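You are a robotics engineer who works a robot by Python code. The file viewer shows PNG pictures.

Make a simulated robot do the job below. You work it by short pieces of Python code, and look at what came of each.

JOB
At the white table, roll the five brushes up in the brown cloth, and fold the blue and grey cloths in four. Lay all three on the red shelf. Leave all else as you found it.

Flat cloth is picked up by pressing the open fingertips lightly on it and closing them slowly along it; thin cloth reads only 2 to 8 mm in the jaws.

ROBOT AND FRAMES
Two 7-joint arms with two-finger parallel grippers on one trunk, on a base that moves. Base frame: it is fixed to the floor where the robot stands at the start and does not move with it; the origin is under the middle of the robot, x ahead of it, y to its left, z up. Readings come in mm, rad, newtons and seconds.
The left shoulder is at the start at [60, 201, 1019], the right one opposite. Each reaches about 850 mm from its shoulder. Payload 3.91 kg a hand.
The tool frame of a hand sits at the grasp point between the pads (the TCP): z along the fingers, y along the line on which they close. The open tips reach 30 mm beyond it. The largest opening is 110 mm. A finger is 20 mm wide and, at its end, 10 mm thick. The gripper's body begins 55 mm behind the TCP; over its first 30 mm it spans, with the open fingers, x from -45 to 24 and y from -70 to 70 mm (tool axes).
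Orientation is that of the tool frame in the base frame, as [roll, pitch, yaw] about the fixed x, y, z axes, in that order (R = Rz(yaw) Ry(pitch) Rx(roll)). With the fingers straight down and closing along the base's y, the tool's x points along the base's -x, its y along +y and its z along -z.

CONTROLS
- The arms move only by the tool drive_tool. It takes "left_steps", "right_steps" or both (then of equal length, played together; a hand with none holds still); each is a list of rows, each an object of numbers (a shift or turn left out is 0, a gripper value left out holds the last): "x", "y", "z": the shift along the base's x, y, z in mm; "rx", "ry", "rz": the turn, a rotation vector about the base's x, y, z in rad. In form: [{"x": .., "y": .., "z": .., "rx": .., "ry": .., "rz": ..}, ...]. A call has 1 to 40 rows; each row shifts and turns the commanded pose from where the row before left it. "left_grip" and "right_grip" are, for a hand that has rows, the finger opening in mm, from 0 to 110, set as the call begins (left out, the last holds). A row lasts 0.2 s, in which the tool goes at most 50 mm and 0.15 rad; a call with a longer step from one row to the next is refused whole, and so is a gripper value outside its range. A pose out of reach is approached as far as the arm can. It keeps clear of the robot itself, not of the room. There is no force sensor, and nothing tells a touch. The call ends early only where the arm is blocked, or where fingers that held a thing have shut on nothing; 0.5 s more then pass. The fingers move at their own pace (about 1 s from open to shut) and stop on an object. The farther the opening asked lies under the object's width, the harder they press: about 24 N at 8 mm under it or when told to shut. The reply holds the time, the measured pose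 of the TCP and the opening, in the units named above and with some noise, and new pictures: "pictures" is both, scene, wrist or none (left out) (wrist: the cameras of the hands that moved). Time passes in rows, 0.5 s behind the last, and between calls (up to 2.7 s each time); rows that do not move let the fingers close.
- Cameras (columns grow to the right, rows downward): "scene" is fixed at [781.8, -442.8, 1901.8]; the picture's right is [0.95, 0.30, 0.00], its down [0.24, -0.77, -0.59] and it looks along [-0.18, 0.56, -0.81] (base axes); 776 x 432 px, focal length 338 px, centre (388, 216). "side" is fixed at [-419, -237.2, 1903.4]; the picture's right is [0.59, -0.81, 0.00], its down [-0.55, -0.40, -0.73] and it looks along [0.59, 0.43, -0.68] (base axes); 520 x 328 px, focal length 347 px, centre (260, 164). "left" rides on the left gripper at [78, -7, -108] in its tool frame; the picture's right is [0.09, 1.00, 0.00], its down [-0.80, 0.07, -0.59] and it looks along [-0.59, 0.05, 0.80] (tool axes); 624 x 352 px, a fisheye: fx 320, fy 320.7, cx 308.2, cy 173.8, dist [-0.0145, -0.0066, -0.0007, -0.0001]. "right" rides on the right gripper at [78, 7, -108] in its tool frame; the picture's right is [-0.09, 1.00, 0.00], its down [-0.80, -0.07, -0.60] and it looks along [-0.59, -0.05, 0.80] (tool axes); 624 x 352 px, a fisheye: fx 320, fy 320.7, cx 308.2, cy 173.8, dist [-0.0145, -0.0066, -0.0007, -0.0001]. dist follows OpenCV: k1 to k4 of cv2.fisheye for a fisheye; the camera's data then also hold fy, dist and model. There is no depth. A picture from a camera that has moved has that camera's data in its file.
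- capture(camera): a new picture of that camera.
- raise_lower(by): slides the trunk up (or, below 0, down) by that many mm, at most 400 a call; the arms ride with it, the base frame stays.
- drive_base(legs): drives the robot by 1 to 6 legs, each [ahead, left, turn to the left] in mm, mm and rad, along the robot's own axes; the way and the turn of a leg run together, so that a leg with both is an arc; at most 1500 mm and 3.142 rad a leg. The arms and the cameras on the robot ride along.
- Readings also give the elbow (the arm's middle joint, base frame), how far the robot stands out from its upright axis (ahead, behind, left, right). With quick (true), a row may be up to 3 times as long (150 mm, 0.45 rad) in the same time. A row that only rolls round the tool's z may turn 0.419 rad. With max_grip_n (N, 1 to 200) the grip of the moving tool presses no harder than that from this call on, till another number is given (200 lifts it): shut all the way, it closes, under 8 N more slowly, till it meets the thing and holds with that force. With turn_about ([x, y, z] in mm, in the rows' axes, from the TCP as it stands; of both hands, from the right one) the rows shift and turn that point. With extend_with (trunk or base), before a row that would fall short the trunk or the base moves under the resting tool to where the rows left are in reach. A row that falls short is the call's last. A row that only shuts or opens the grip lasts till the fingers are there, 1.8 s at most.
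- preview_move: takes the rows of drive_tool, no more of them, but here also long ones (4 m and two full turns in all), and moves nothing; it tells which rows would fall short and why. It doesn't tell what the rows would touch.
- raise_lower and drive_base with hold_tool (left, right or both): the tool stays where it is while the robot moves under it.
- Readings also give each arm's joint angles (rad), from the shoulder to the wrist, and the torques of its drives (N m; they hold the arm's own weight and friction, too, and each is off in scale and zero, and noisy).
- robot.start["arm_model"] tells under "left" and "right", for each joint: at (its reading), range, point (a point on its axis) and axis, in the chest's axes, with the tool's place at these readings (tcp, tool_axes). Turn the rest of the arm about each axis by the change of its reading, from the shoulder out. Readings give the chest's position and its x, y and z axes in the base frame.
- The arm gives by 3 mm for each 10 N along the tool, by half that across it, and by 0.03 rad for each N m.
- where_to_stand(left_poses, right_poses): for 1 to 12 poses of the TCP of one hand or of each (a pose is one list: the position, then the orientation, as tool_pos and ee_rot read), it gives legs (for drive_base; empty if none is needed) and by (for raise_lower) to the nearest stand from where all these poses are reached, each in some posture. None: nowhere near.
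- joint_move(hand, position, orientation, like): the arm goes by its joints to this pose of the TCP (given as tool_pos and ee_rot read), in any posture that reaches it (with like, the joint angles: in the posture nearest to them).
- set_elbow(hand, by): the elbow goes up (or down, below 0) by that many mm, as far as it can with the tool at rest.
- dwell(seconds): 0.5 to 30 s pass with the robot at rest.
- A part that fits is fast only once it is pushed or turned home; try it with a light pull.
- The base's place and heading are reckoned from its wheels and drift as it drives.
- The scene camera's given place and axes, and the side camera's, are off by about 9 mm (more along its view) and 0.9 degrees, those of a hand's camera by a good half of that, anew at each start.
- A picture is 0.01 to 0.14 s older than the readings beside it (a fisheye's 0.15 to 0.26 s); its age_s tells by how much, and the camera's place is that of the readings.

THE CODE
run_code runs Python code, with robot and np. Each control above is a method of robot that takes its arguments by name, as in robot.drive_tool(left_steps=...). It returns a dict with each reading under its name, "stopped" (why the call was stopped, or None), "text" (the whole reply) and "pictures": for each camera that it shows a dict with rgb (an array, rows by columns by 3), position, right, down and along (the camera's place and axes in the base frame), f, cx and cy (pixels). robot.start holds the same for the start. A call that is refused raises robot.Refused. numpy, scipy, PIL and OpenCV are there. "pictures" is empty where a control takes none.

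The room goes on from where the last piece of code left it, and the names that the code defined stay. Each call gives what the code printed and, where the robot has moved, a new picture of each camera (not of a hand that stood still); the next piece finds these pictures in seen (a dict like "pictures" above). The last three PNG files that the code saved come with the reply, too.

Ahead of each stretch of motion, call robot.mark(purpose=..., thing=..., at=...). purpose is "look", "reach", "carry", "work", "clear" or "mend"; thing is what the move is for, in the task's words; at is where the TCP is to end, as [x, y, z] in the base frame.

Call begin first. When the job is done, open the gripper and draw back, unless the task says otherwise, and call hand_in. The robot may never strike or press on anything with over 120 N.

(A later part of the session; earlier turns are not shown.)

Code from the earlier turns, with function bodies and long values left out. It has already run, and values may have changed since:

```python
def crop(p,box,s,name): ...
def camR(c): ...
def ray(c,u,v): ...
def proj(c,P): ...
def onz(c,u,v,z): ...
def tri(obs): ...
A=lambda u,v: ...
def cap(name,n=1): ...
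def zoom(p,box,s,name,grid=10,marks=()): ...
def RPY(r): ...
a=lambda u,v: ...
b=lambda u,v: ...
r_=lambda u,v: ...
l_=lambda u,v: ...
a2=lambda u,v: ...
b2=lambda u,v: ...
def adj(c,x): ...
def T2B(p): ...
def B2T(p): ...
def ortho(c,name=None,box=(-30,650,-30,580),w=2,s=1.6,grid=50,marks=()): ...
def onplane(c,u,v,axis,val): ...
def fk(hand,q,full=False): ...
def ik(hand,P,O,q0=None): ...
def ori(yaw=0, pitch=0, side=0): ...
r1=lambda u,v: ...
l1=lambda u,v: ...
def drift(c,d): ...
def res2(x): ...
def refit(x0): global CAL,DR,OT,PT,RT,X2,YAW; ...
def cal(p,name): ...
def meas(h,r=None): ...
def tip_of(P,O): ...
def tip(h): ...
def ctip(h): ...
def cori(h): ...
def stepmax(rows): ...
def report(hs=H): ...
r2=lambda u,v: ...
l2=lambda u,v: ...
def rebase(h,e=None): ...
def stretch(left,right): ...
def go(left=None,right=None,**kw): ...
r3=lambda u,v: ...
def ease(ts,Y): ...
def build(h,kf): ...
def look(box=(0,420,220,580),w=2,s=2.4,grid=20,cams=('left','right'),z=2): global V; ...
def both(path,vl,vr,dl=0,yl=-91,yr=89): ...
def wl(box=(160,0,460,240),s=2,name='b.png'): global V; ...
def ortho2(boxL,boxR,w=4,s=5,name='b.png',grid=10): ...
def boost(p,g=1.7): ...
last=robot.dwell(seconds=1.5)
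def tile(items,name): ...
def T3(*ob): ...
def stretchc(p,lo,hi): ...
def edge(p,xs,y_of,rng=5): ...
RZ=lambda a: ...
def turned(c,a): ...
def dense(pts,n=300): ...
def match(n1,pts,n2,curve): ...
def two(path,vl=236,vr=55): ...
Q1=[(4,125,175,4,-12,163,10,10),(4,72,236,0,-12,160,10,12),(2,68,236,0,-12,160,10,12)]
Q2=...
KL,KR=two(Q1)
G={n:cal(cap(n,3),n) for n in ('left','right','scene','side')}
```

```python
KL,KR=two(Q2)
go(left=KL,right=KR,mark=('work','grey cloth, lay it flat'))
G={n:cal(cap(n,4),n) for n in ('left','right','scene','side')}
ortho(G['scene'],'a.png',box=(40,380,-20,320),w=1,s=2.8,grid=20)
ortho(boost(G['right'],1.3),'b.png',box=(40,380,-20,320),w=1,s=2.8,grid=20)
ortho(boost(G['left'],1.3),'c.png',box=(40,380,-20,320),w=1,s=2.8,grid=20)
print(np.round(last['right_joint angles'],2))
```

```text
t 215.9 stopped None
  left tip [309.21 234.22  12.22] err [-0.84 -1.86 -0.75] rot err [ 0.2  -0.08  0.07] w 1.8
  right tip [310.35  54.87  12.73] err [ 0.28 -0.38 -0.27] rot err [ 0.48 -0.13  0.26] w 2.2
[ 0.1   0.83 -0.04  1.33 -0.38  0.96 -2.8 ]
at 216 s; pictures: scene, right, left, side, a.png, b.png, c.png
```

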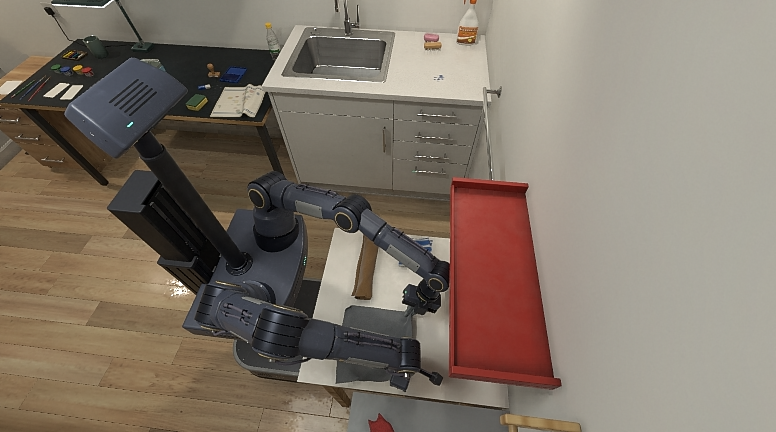

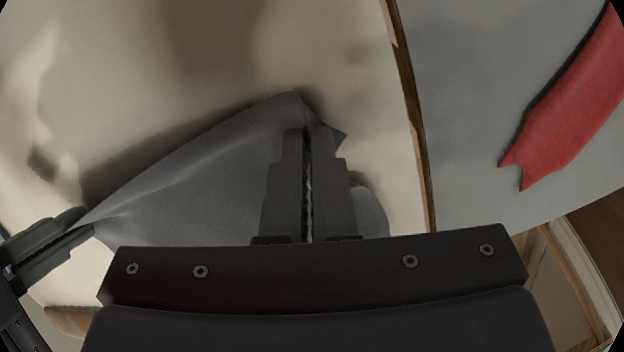

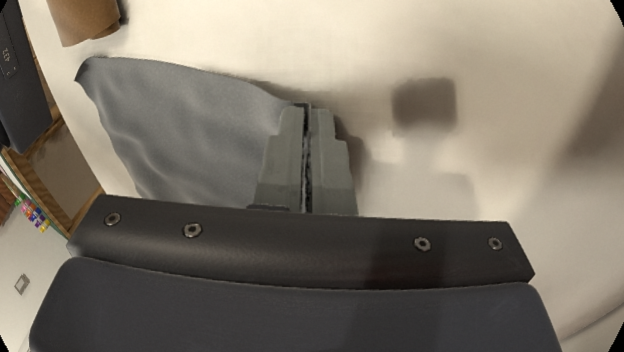

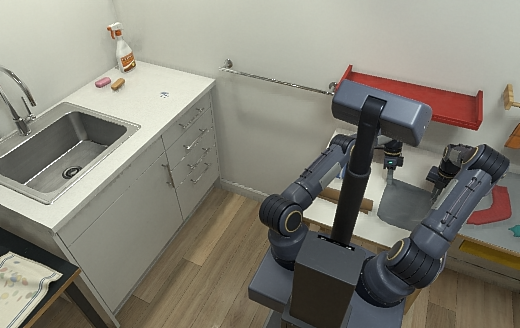

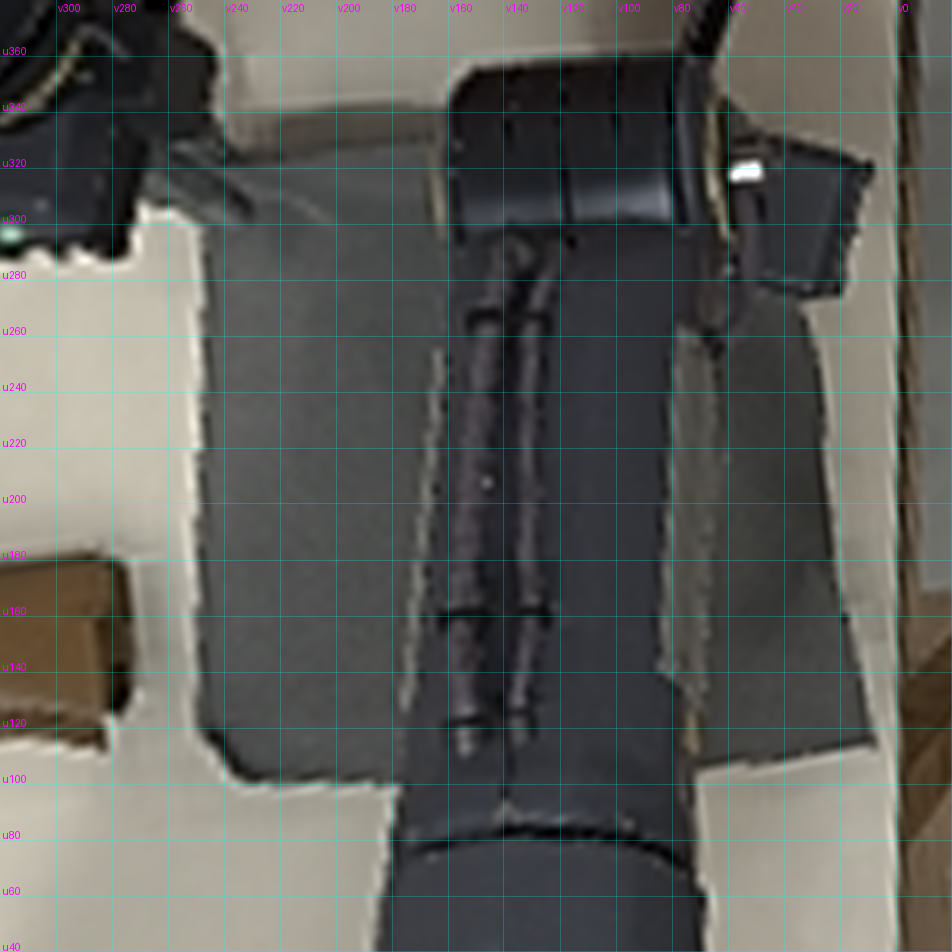

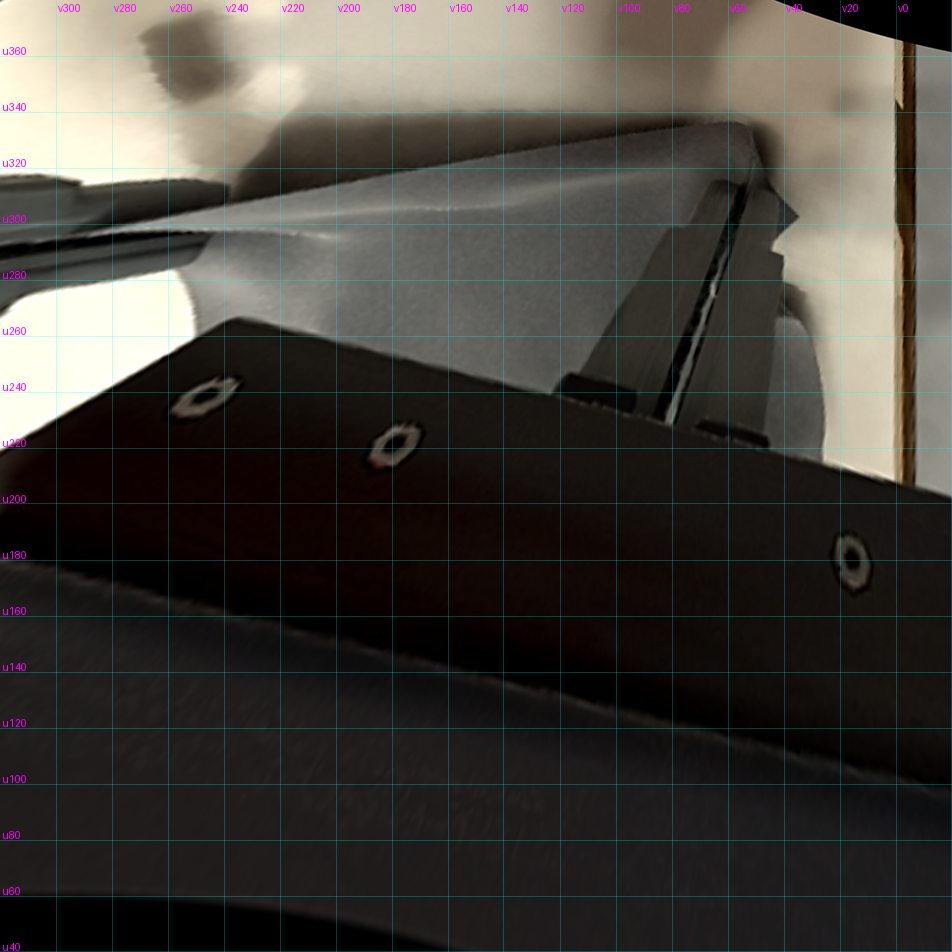

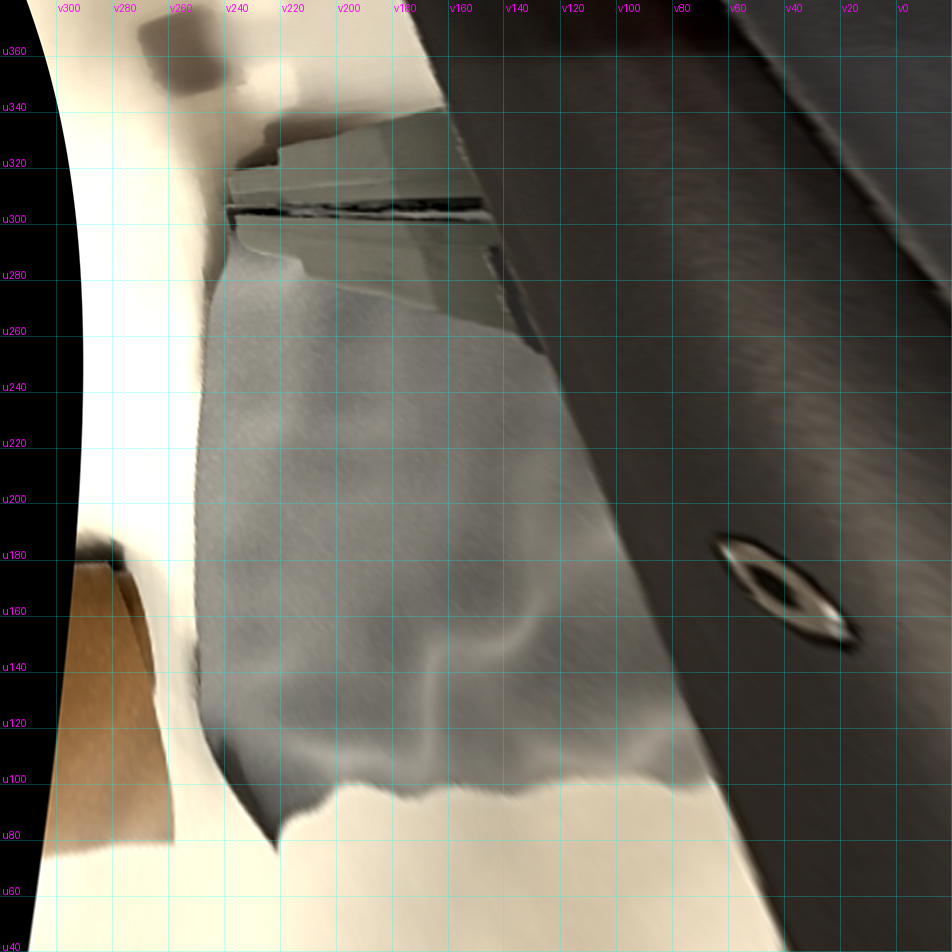

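```python
G={n:cal(cap(n,8),n) for n in ('left','right','scene','side')}
zoom(boost(G['left'],1.5),(60,40,200,150),7,'a.png',10)
zoom(boost(G['right'],1.8),(240,70,420,240),5.5,'b.png',20)
tile([(boost(G['scene'],1.9),(335,298,375,335),14),(boost(G['side'],1.9),(368,172,440,240),9)],'c.png')
```

```text
at 216 s; pictures: a.png, b.png, c.png
```

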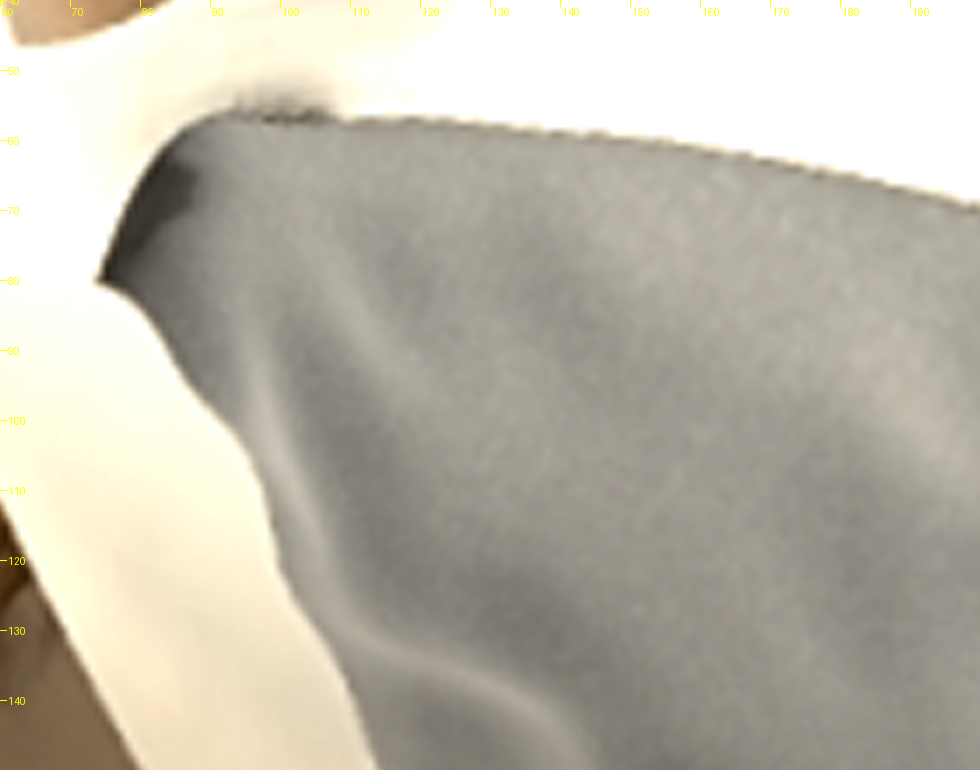

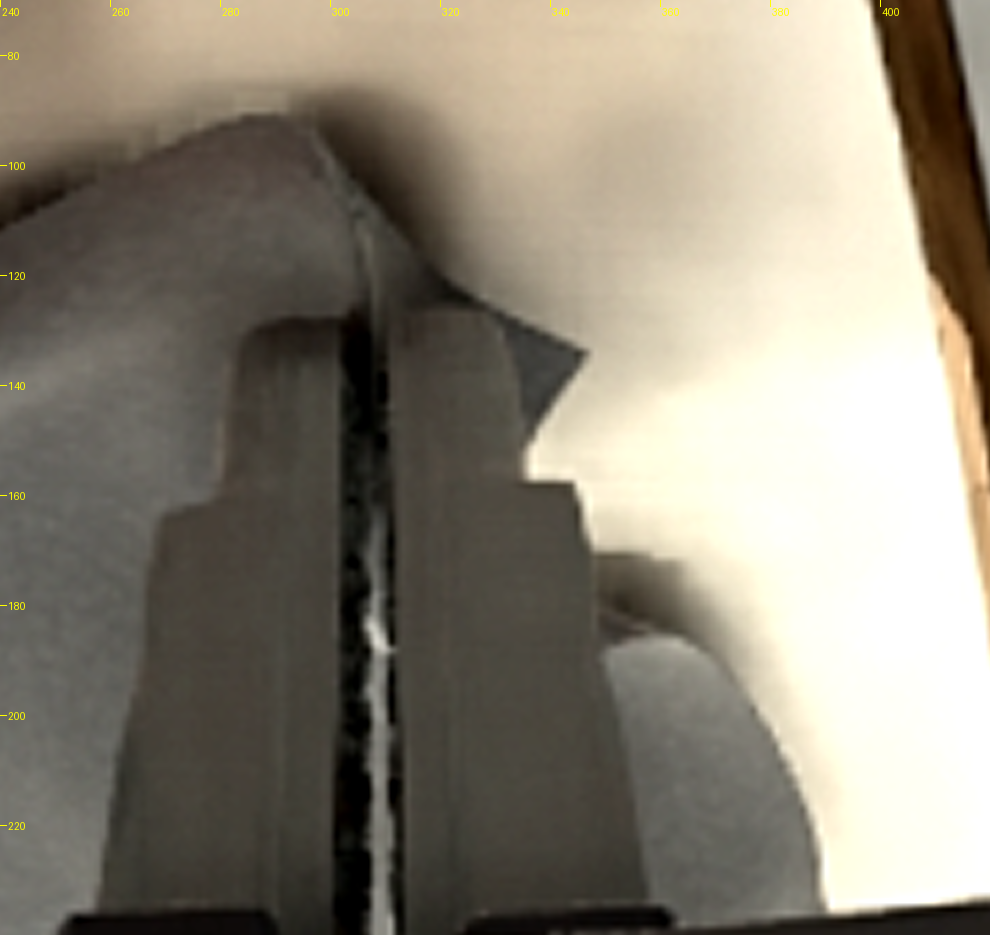

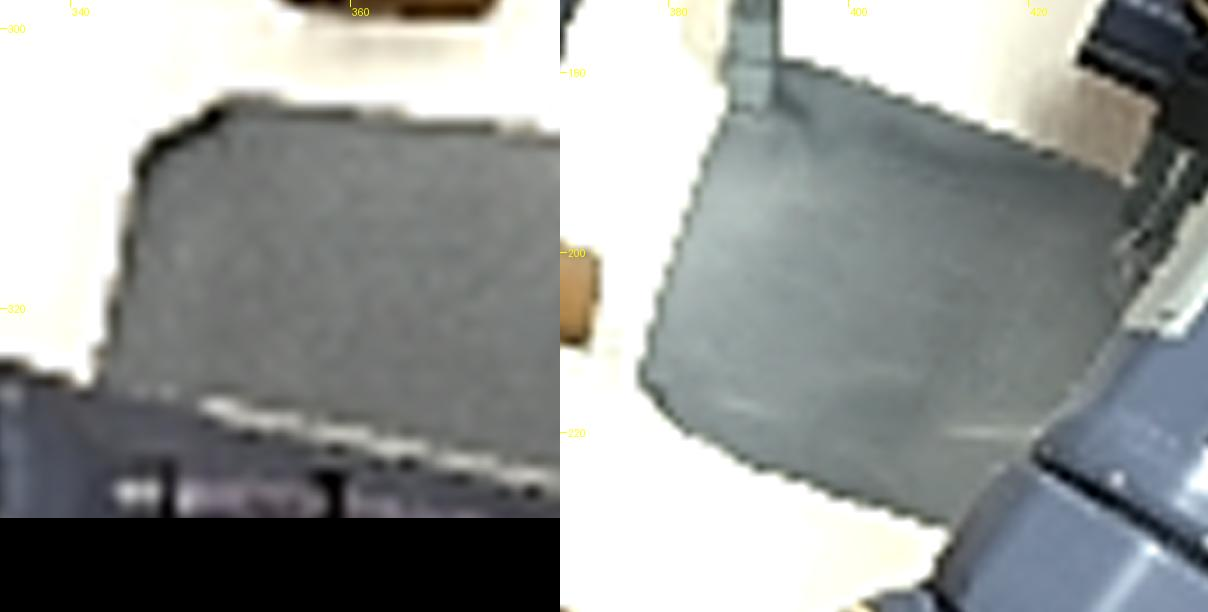

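```python
go(right=[(3,None,None)],rg=32,max_grip_n=200,mark=('clear','grey cloth, right corner'),quiet=True)
go(right=[(2,[310,54,36],ori(160,0,0)),(8,[308,38,42],ori(90,0,0))],mark=('reach','grey cloth, far right corner'))
G={n:cal(cap(n,4),n) for n in ('left','right','scene','side')}
ortho(G['scene'],'a.png',box=(40,380,-20,320),w=1,s=2.8,grid=20)
ortho(boost(G['right'],1.3),'b.png',box=(180,380,-20,200),w=1,s=4.5,grid=20)
zoom(boost(G['right'],1.6),(140,20,480,240),3.2,'c.png',20)
```

```text
t 221.0 stopped None
  right tip [308.31  38.11  41.63] err [ 0.3  -0.01 -0.37] rot err [ 0.23 -0.02  0.03] w 32.2
at 221 s; pictures: scene, right, side, a.png, b.png, c.png
```

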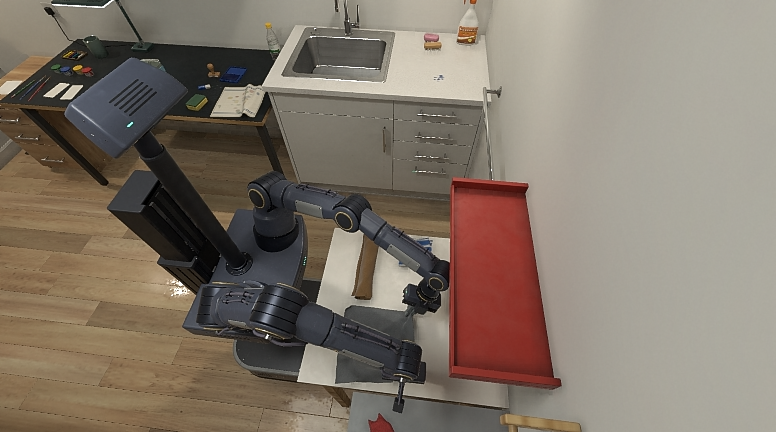

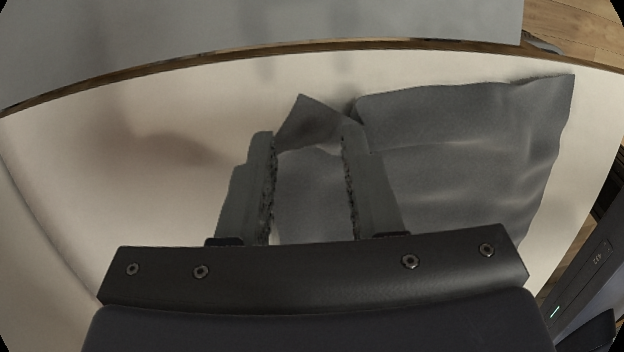

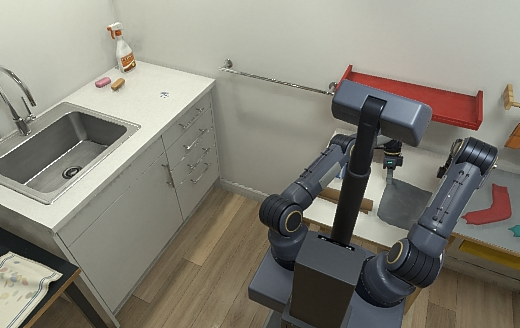

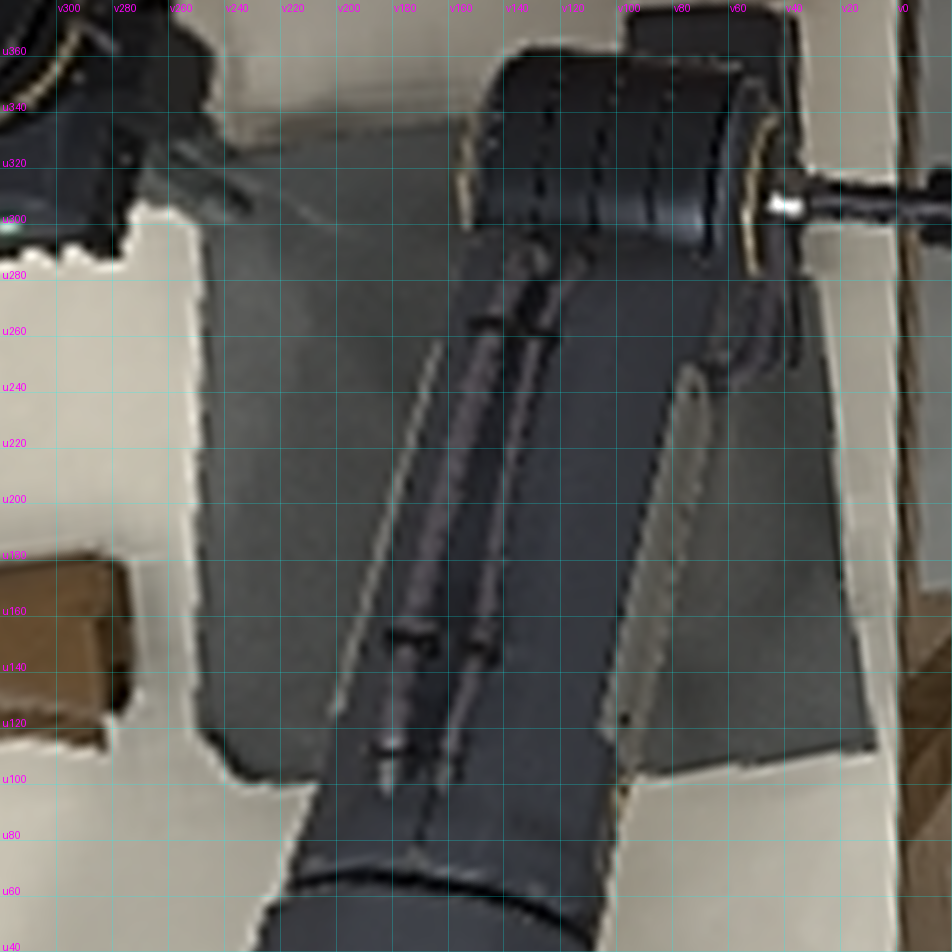

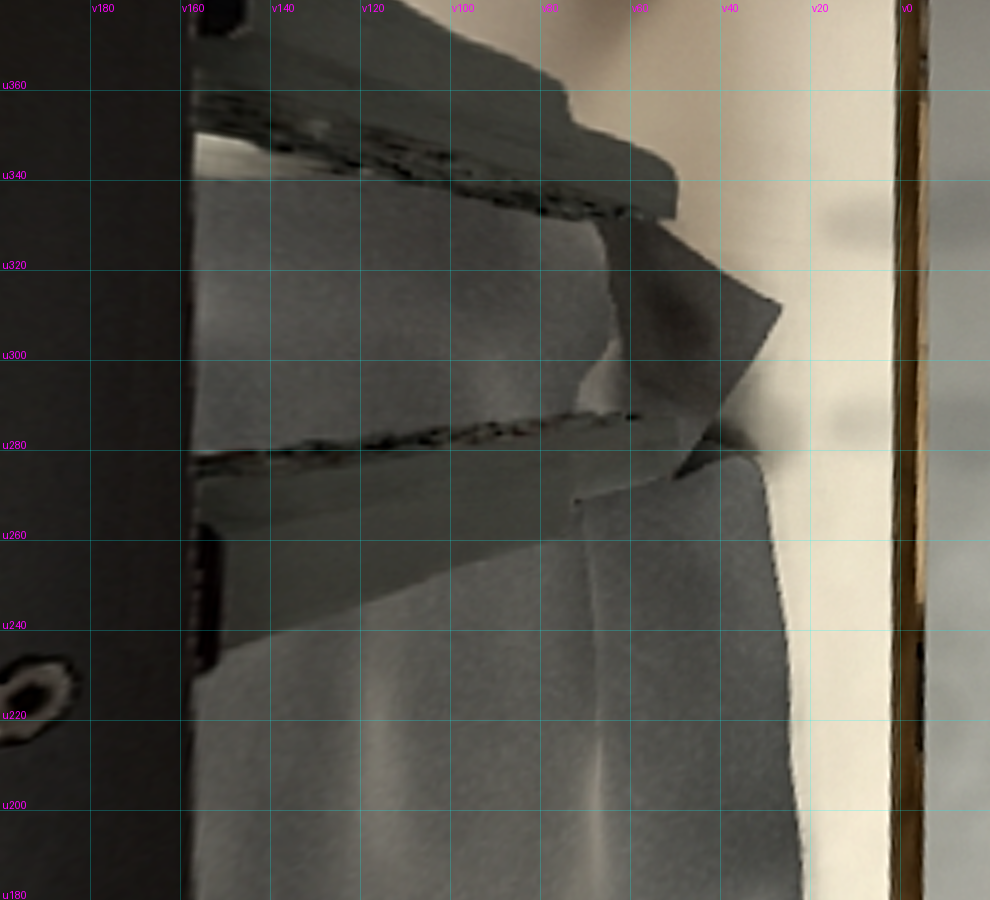

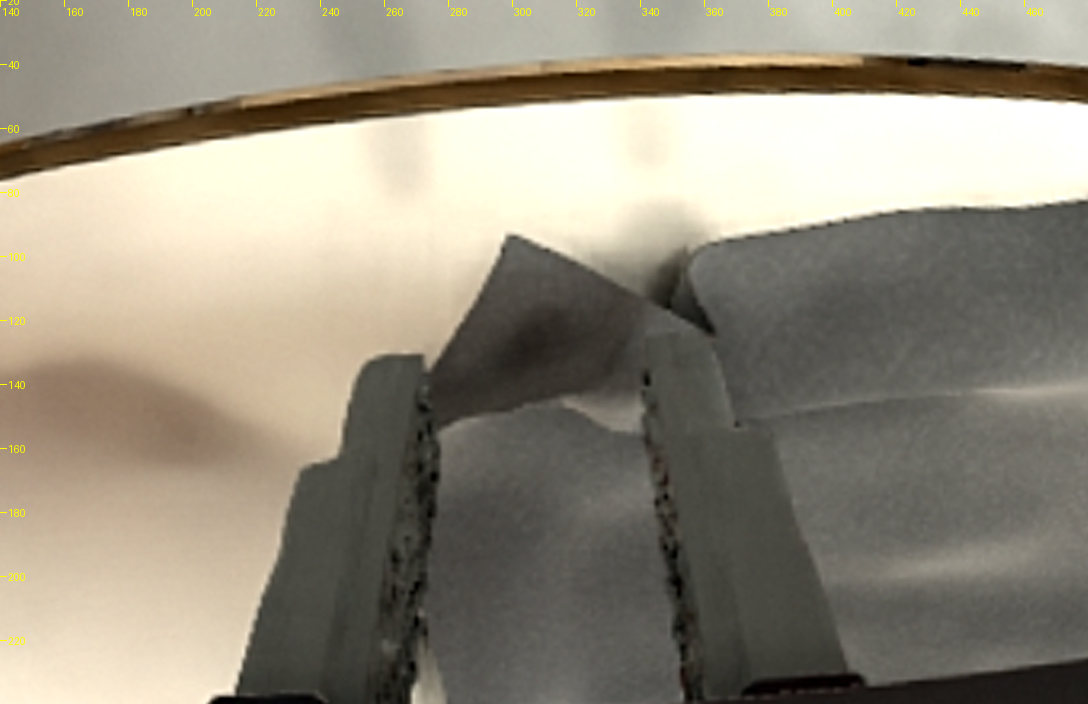

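```python
o=ori(90,1.5,0)
go(right=[(3,[326,41,12],o),(2,[326,41,2.2],o),(5,[358,22,2.2],o),(2,[352,23,14],ori(90,0,0)),(2,[322,26,14],None)],mark=('work','grey cloth, smooth the far right corner'))
G={n:cal(cap(n,4),n) for n in ('left','right','scene','side')}
ortho(G['scene'],'a.png',box=(40,380,-20,320),w=1,s=2.8,grid=20)
ortho(boost(G['right'],1.3),'b.png',box=(180,380,-20,200),w=1,s=4.5,grid=20)
zoom(boost(G['right'],1.6),(160,20,600,240),2.6,'c.png',20)
```

```text
t 224.3 stopped None
  right tip [322.58  25.84  13.43] err [ 0.47 -0.31 -0.57] rot err [ 0.29 -0.21 -0.15] w 32.2
at 224 s; pictures: scene, right, side, a.png, b.png, c.png
```

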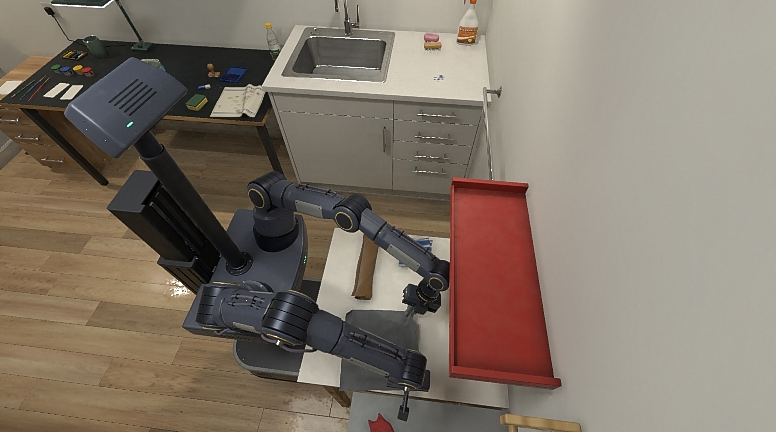

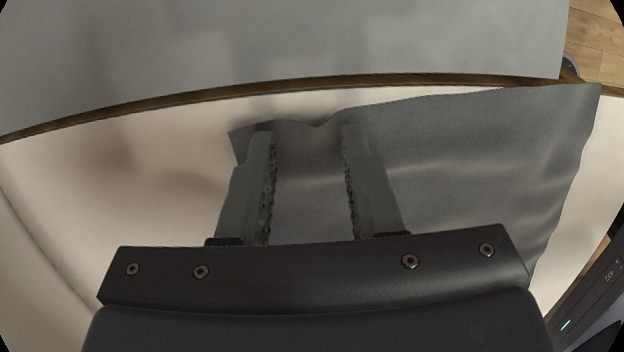

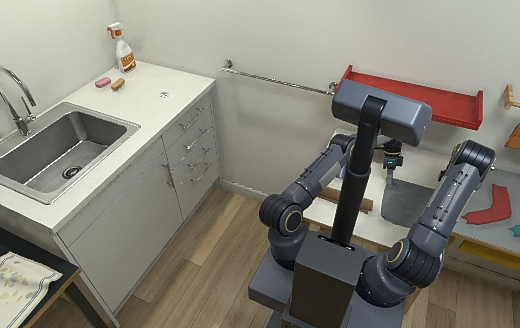

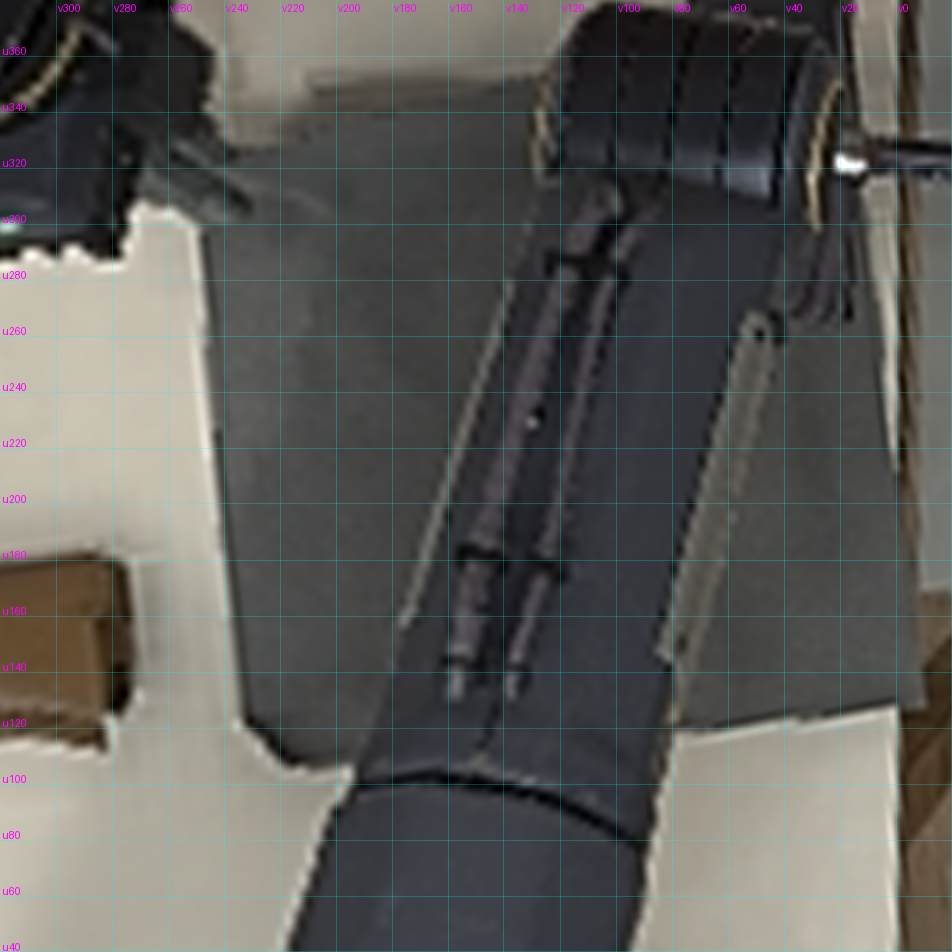

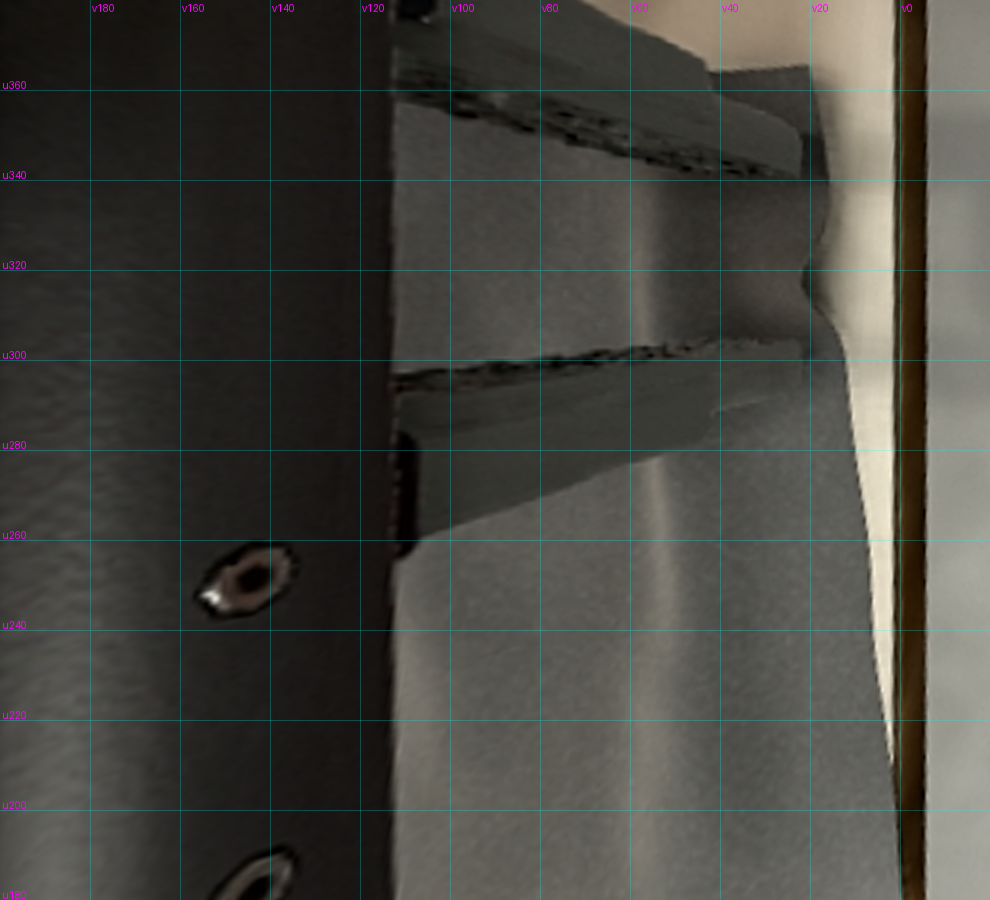

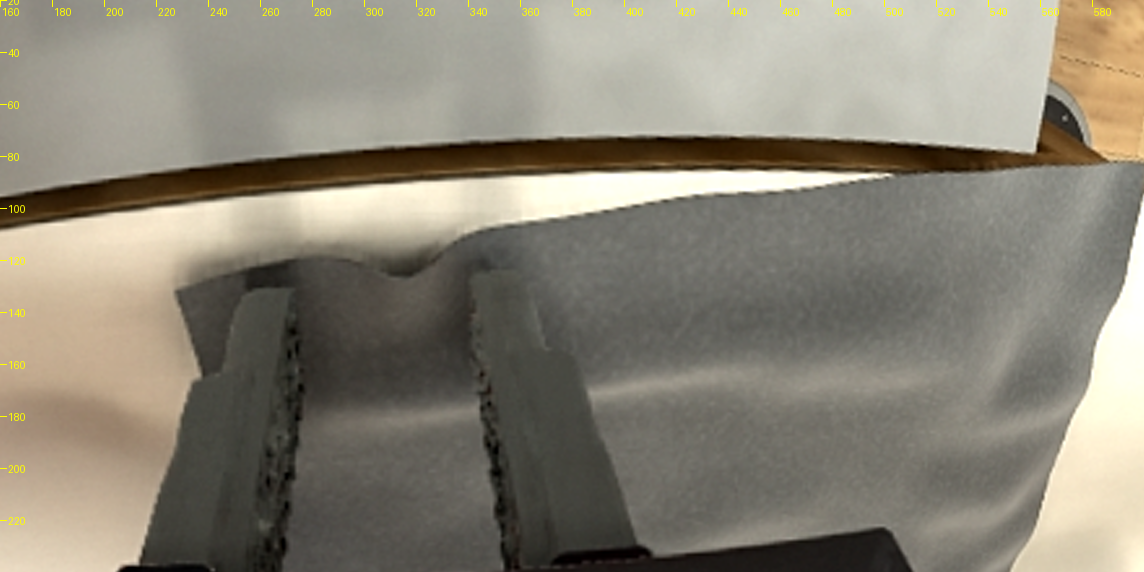

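```python
o=ori(96,0,0)
go(right=[(2,[336,33,11],o),(2,[336,33,1.0],o)],mark=('reach','grey cloth, far right corner'))
go(right=[(6,None,None)],rg=0,max_grip_n=20)
G={n:cal(cap(n,4),n) for n in ('right','scene')}
zoom(boost(G['right'],1.8),(200,60,460,240),4,'c.png',20)
```

```text
t 225.4 stopped None
  right tip [336.05  32.12   3.93] err [-0.   -0.83  2.93] rot err [-0.1  -0.1  -0.24] w 32.2
t 228.0 stopped None
  right tip [336.97  32.36   4.03] err [ 0.86 -0.59  3.03] rot err [-0.09 -0.22 -0.13] w 1.6
at 228 s; pictures: scene, right, side, c.png
```

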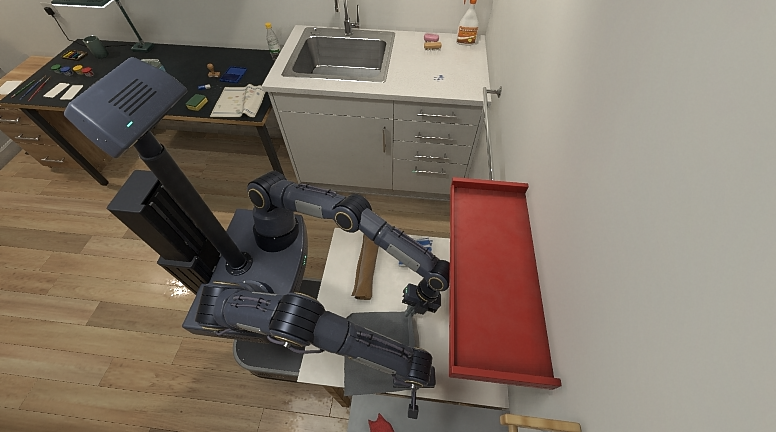

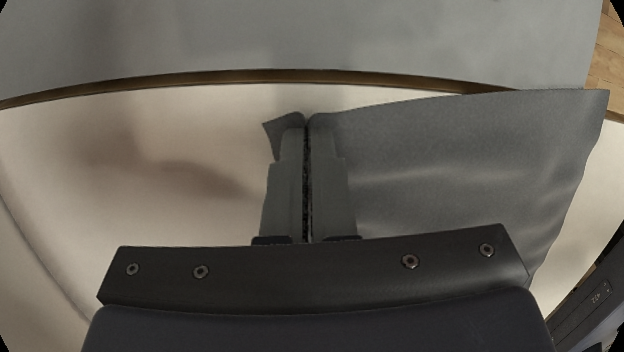

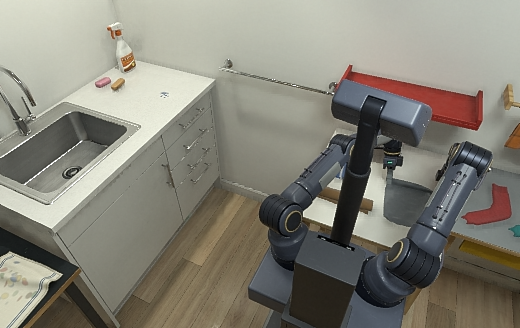

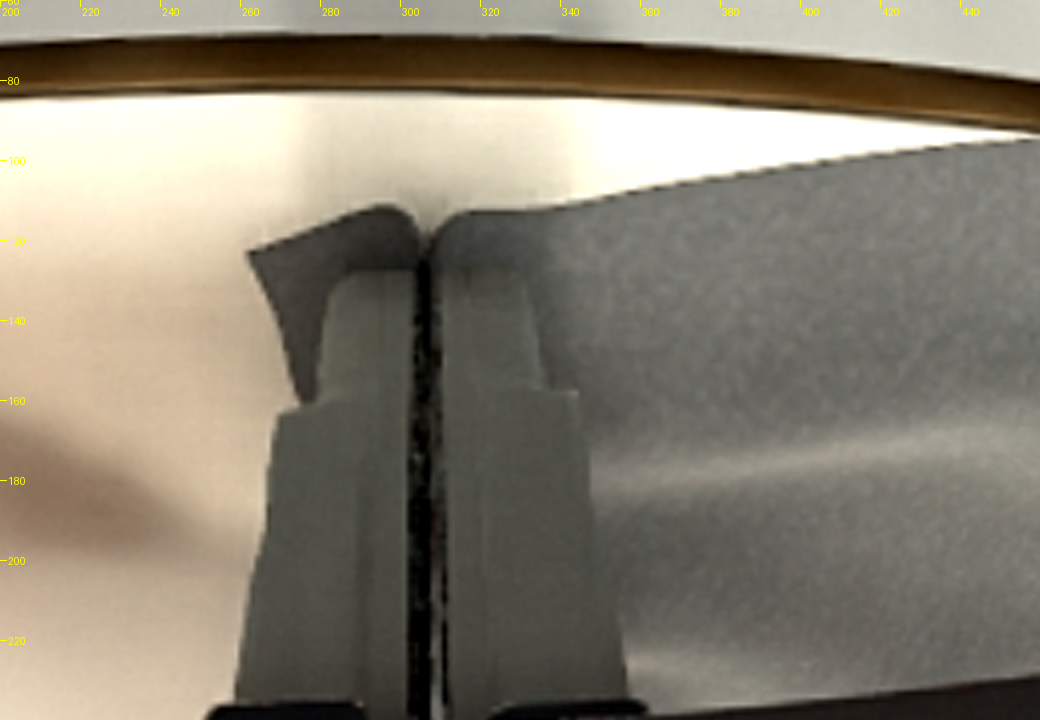

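```python
G={n:cal(cap(n,6),n) for n in ('left','right','scene','side')}
ortho(G['scene'],'a.png',box=(60,400,-50,300),w=1,s=2.8,grid=20)
ortho(boost(G['right'],1.3),'b.png',box=(100,400,-50,200),w=1,s=3.4,grid=20)
ortho(boost(G['left'],1.3),'c.png',box=(60,380,50,300),w=1,s=3,grid=20)
```

```text
at 228 s; pictures: a.png, b.png, c.png
```

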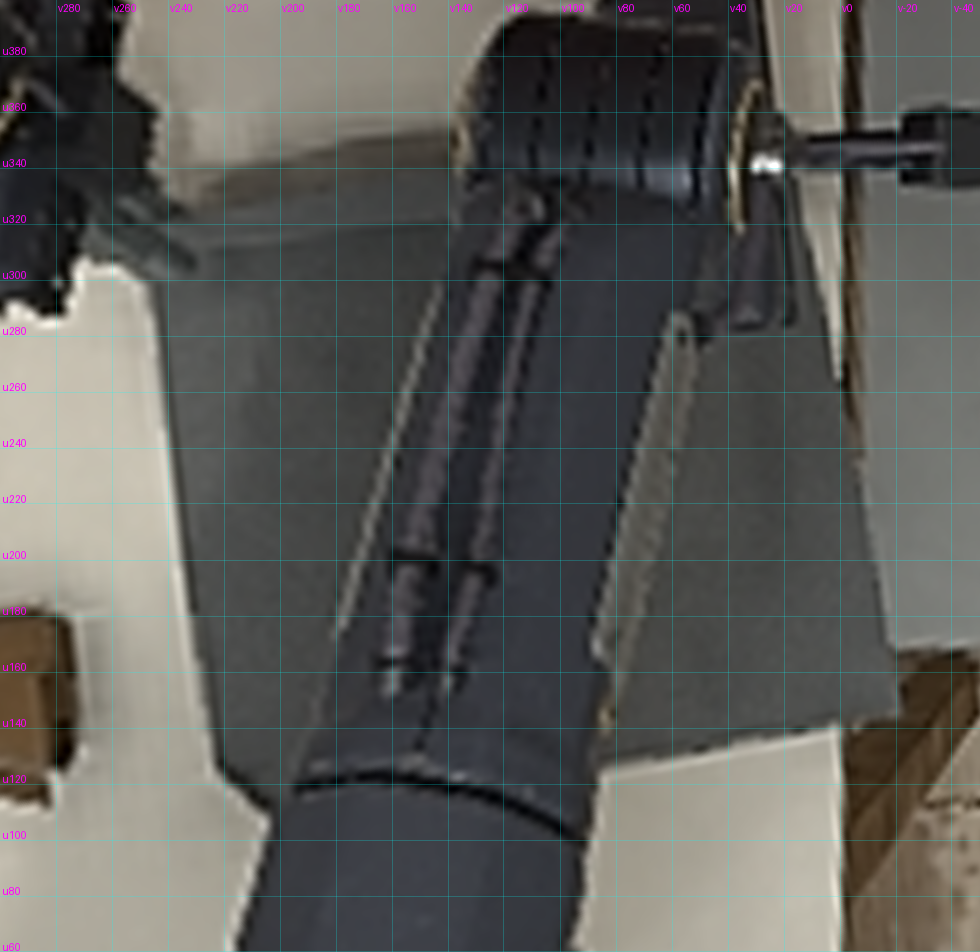

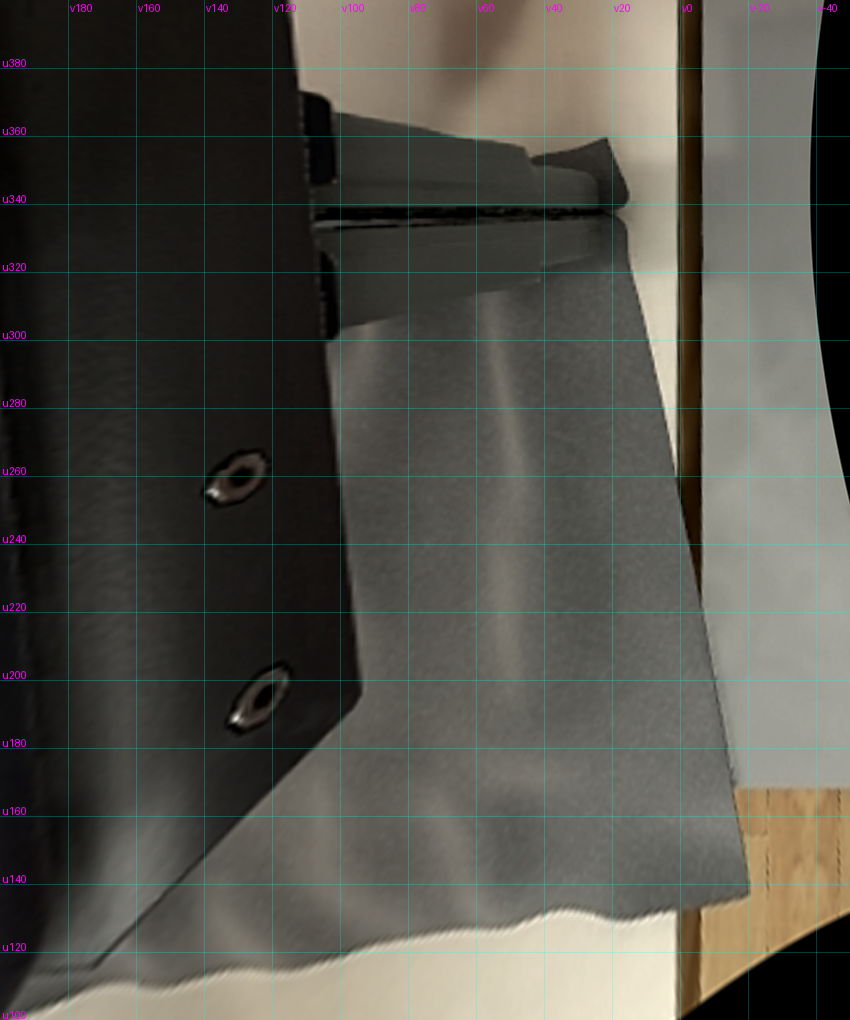

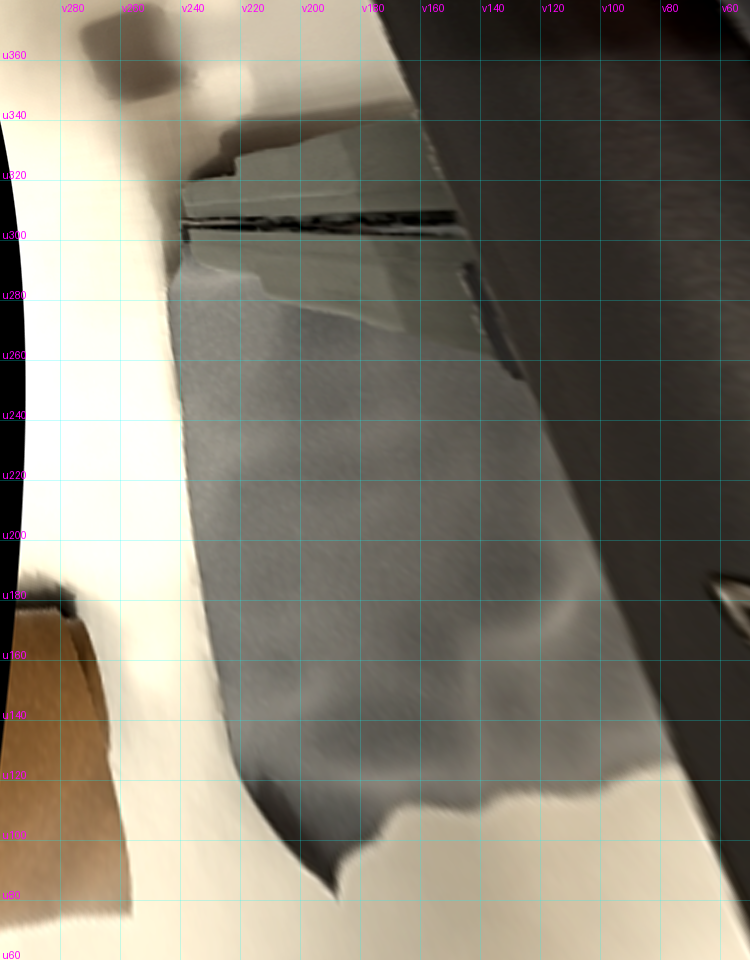

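```python
import linecache
ks=sorted([k for k in linecache.cache if k.startswith('code')],key=lambda s:int(s[4:]))
print(len(ks),ks[-3:])
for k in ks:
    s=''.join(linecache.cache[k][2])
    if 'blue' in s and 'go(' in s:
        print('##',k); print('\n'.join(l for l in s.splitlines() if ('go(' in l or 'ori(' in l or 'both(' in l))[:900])
```

```text
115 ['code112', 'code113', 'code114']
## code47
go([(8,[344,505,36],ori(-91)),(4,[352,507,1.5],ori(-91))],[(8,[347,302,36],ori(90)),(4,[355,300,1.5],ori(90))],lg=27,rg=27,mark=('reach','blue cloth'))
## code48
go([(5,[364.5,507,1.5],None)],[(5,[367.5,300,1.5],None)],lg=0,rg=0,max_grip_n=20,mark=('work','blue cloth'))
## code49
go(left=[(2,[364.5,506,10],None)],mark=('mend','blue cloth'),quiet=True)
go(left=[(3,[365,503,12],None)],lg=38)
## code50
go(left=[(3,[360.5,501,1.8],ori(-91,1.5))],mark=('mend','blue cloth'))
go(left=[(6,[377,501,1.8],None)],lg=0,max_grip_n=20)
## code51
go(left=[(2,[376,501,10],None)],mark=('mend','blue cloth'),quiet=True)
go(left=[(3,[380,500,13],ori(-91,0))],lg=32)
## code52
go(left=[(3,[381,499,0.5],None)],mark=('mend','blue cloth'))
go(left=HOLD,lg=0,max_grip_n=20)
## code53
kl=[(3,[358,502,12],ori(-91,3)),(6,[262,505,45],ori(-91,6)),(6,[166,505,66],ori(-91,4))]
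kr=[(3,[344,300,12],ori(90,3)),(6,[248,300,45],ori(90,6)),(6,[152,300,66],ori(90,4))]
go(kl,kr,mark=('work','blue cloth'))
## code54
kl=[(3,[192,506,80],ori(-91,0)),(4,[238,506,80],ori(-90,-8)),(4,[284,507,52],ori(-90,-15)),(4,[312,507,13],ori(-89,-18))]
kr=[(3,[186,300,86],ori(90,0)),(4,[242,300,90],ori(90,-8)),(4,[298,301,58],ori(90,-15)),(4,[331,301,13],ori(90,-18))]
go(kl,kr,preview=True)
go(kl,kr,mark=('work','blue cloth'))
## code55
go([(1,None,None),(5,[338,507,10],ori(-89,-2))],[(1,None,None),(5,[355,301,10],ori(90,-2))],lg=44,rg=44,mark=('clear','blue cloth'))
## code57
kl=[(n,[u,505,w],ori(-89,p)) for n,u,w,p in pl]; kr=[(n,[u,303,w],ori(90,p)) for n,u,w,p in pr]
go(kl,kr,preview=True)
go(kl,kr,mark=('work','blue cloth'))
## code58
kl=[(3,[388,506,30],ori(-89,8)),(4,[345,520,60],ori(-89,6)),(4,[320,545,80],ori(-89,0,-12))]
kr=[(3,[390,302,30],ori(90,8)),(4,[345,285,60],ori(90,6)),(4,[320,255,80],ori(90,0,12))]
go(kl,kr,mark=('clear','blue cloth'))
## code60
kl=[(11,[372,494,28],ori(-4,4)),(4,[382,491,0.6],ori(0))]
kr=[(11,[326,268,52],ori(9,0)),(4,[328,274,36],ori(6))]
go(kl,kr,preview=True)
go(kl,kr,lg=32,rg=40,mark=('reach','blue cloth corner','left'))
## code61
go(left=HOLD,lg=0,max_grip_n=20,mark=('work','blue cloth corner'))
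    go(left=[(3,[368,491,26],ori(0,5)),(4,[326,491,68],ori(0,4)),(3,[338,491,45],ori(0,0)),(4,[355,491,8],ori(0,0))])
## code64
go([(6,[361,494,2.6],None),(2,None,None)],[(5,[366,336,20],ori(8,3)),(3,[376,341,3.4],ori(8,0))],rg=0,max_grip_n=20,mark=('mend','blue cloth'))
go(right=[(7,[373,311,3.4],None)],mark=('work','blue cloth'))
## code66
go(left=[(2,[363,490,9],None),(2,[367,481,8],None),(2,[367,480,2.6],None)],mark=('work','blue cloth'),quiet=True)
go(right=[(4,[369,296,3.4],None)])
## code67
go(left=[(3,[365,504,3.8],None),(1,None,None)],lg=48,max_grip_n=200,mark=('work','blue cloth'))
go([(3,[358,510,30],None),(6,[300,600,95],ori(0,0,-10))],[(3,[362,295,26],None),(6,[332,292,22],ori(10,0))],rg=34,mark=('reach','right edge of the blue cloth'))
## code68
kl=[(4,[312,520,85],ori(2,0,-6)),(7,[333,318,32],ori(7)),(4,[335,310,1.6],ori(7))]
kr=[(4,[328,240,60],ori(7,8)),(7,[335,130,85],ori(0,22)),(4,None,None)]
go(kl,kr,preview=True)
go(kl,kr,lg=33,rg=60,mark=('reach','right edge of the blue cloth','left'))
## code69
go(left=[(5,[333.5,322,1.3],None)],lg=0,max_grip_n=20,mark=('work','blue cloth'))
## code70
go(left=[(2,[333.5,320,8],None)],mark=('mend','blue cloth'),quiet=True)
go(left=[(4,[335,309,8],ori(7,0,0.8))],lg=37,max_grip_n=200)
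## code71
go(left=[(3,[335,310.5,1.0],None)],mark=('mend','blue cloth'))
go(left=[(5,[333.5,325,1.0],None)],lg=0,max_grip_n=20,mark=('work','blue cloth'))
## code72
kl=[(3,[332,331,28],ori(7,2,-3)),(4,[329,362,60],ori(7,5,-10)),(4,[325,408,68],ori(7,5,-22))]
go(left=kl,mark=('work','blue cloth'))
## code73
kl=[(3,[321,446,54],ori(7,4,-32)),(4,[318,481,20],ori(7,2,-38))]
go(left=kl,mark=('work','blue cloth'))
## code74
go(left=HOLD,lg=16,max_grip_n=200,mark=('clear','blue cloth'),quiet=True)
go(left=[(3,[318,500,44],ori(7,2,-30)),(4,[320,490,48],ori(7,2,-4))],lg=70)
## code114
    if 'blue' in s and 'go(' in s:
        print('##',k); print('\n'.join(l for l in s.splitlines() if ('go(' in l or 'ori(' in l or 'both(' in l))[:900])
at 228 s; pictures: none, as the robot has not moved
```

```python
KL=[(4,[341,238,12],ori(-90,-6,-10)),(1,[341,238,13],ori(-90,-4,-10)),(3,[312,239,44],ori(-90,4,-10)),(3,[268,240,78],ori(-90,14,-10)),(3,[226,241,66],ori(-90,25,-10)),(2,[200,241,44],ori(-90,31,-10))]
KR=[(4,[335,36,10],ori(90,0,0)),(1,[335,36,12],ori(90,1,0)),(3,[307,37,42],ori(90,7,0)),(3,[267,38,72],ori(90,16,0)),(3,[230,39,62],ori(90,27,0)),(2,[207,39,43],ori(90,33,0))]
r=go(left=KL+[(3,[170,242,14],ori(-90,36,-10))],right=KR+[(3,[179,39,18],ori(90,38,0))],preview=True)
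if 'every row' in r['text']:
    go(left=KL,right=KR,mark=('work','grey cloth, first fold'))
    G={n:cal(cap(n,4),n) for n in ('left','right','scene','side')}
    ortho(G['scene'],'a.png',box=(80,320,-20,290),w=1,s=3.2,grid=20)
    ortho(boost(G['right'],1.3),'b.png',box=(80,320,-20,200),w=1,s=4,grid=20)
    ortho(boost(G['left'],1.3),'c.png',box=(80,320,70,290),w=1,s=4,grid=20)
```

```text
{'left': (np.float64(22.0), np.float64(0.082)), 'right': (np.float64(19.6), np.float64(0.067))} 19
every row is in reach
t 231.7 stopped None
  left tip [199.43 240.48  43.93] err [-0.47 -0.57  0.  ] rot err [ 0.2   0.2  -0.16] w 1.8
  right tip [207.    38.15  42.66] err [ 0.01 -0.86 -0.33] rot err [-0.    0.02  0.03] w 1.6
at 232 s; pictures: scene, right, left, side, a.png, b.png, c.png
```

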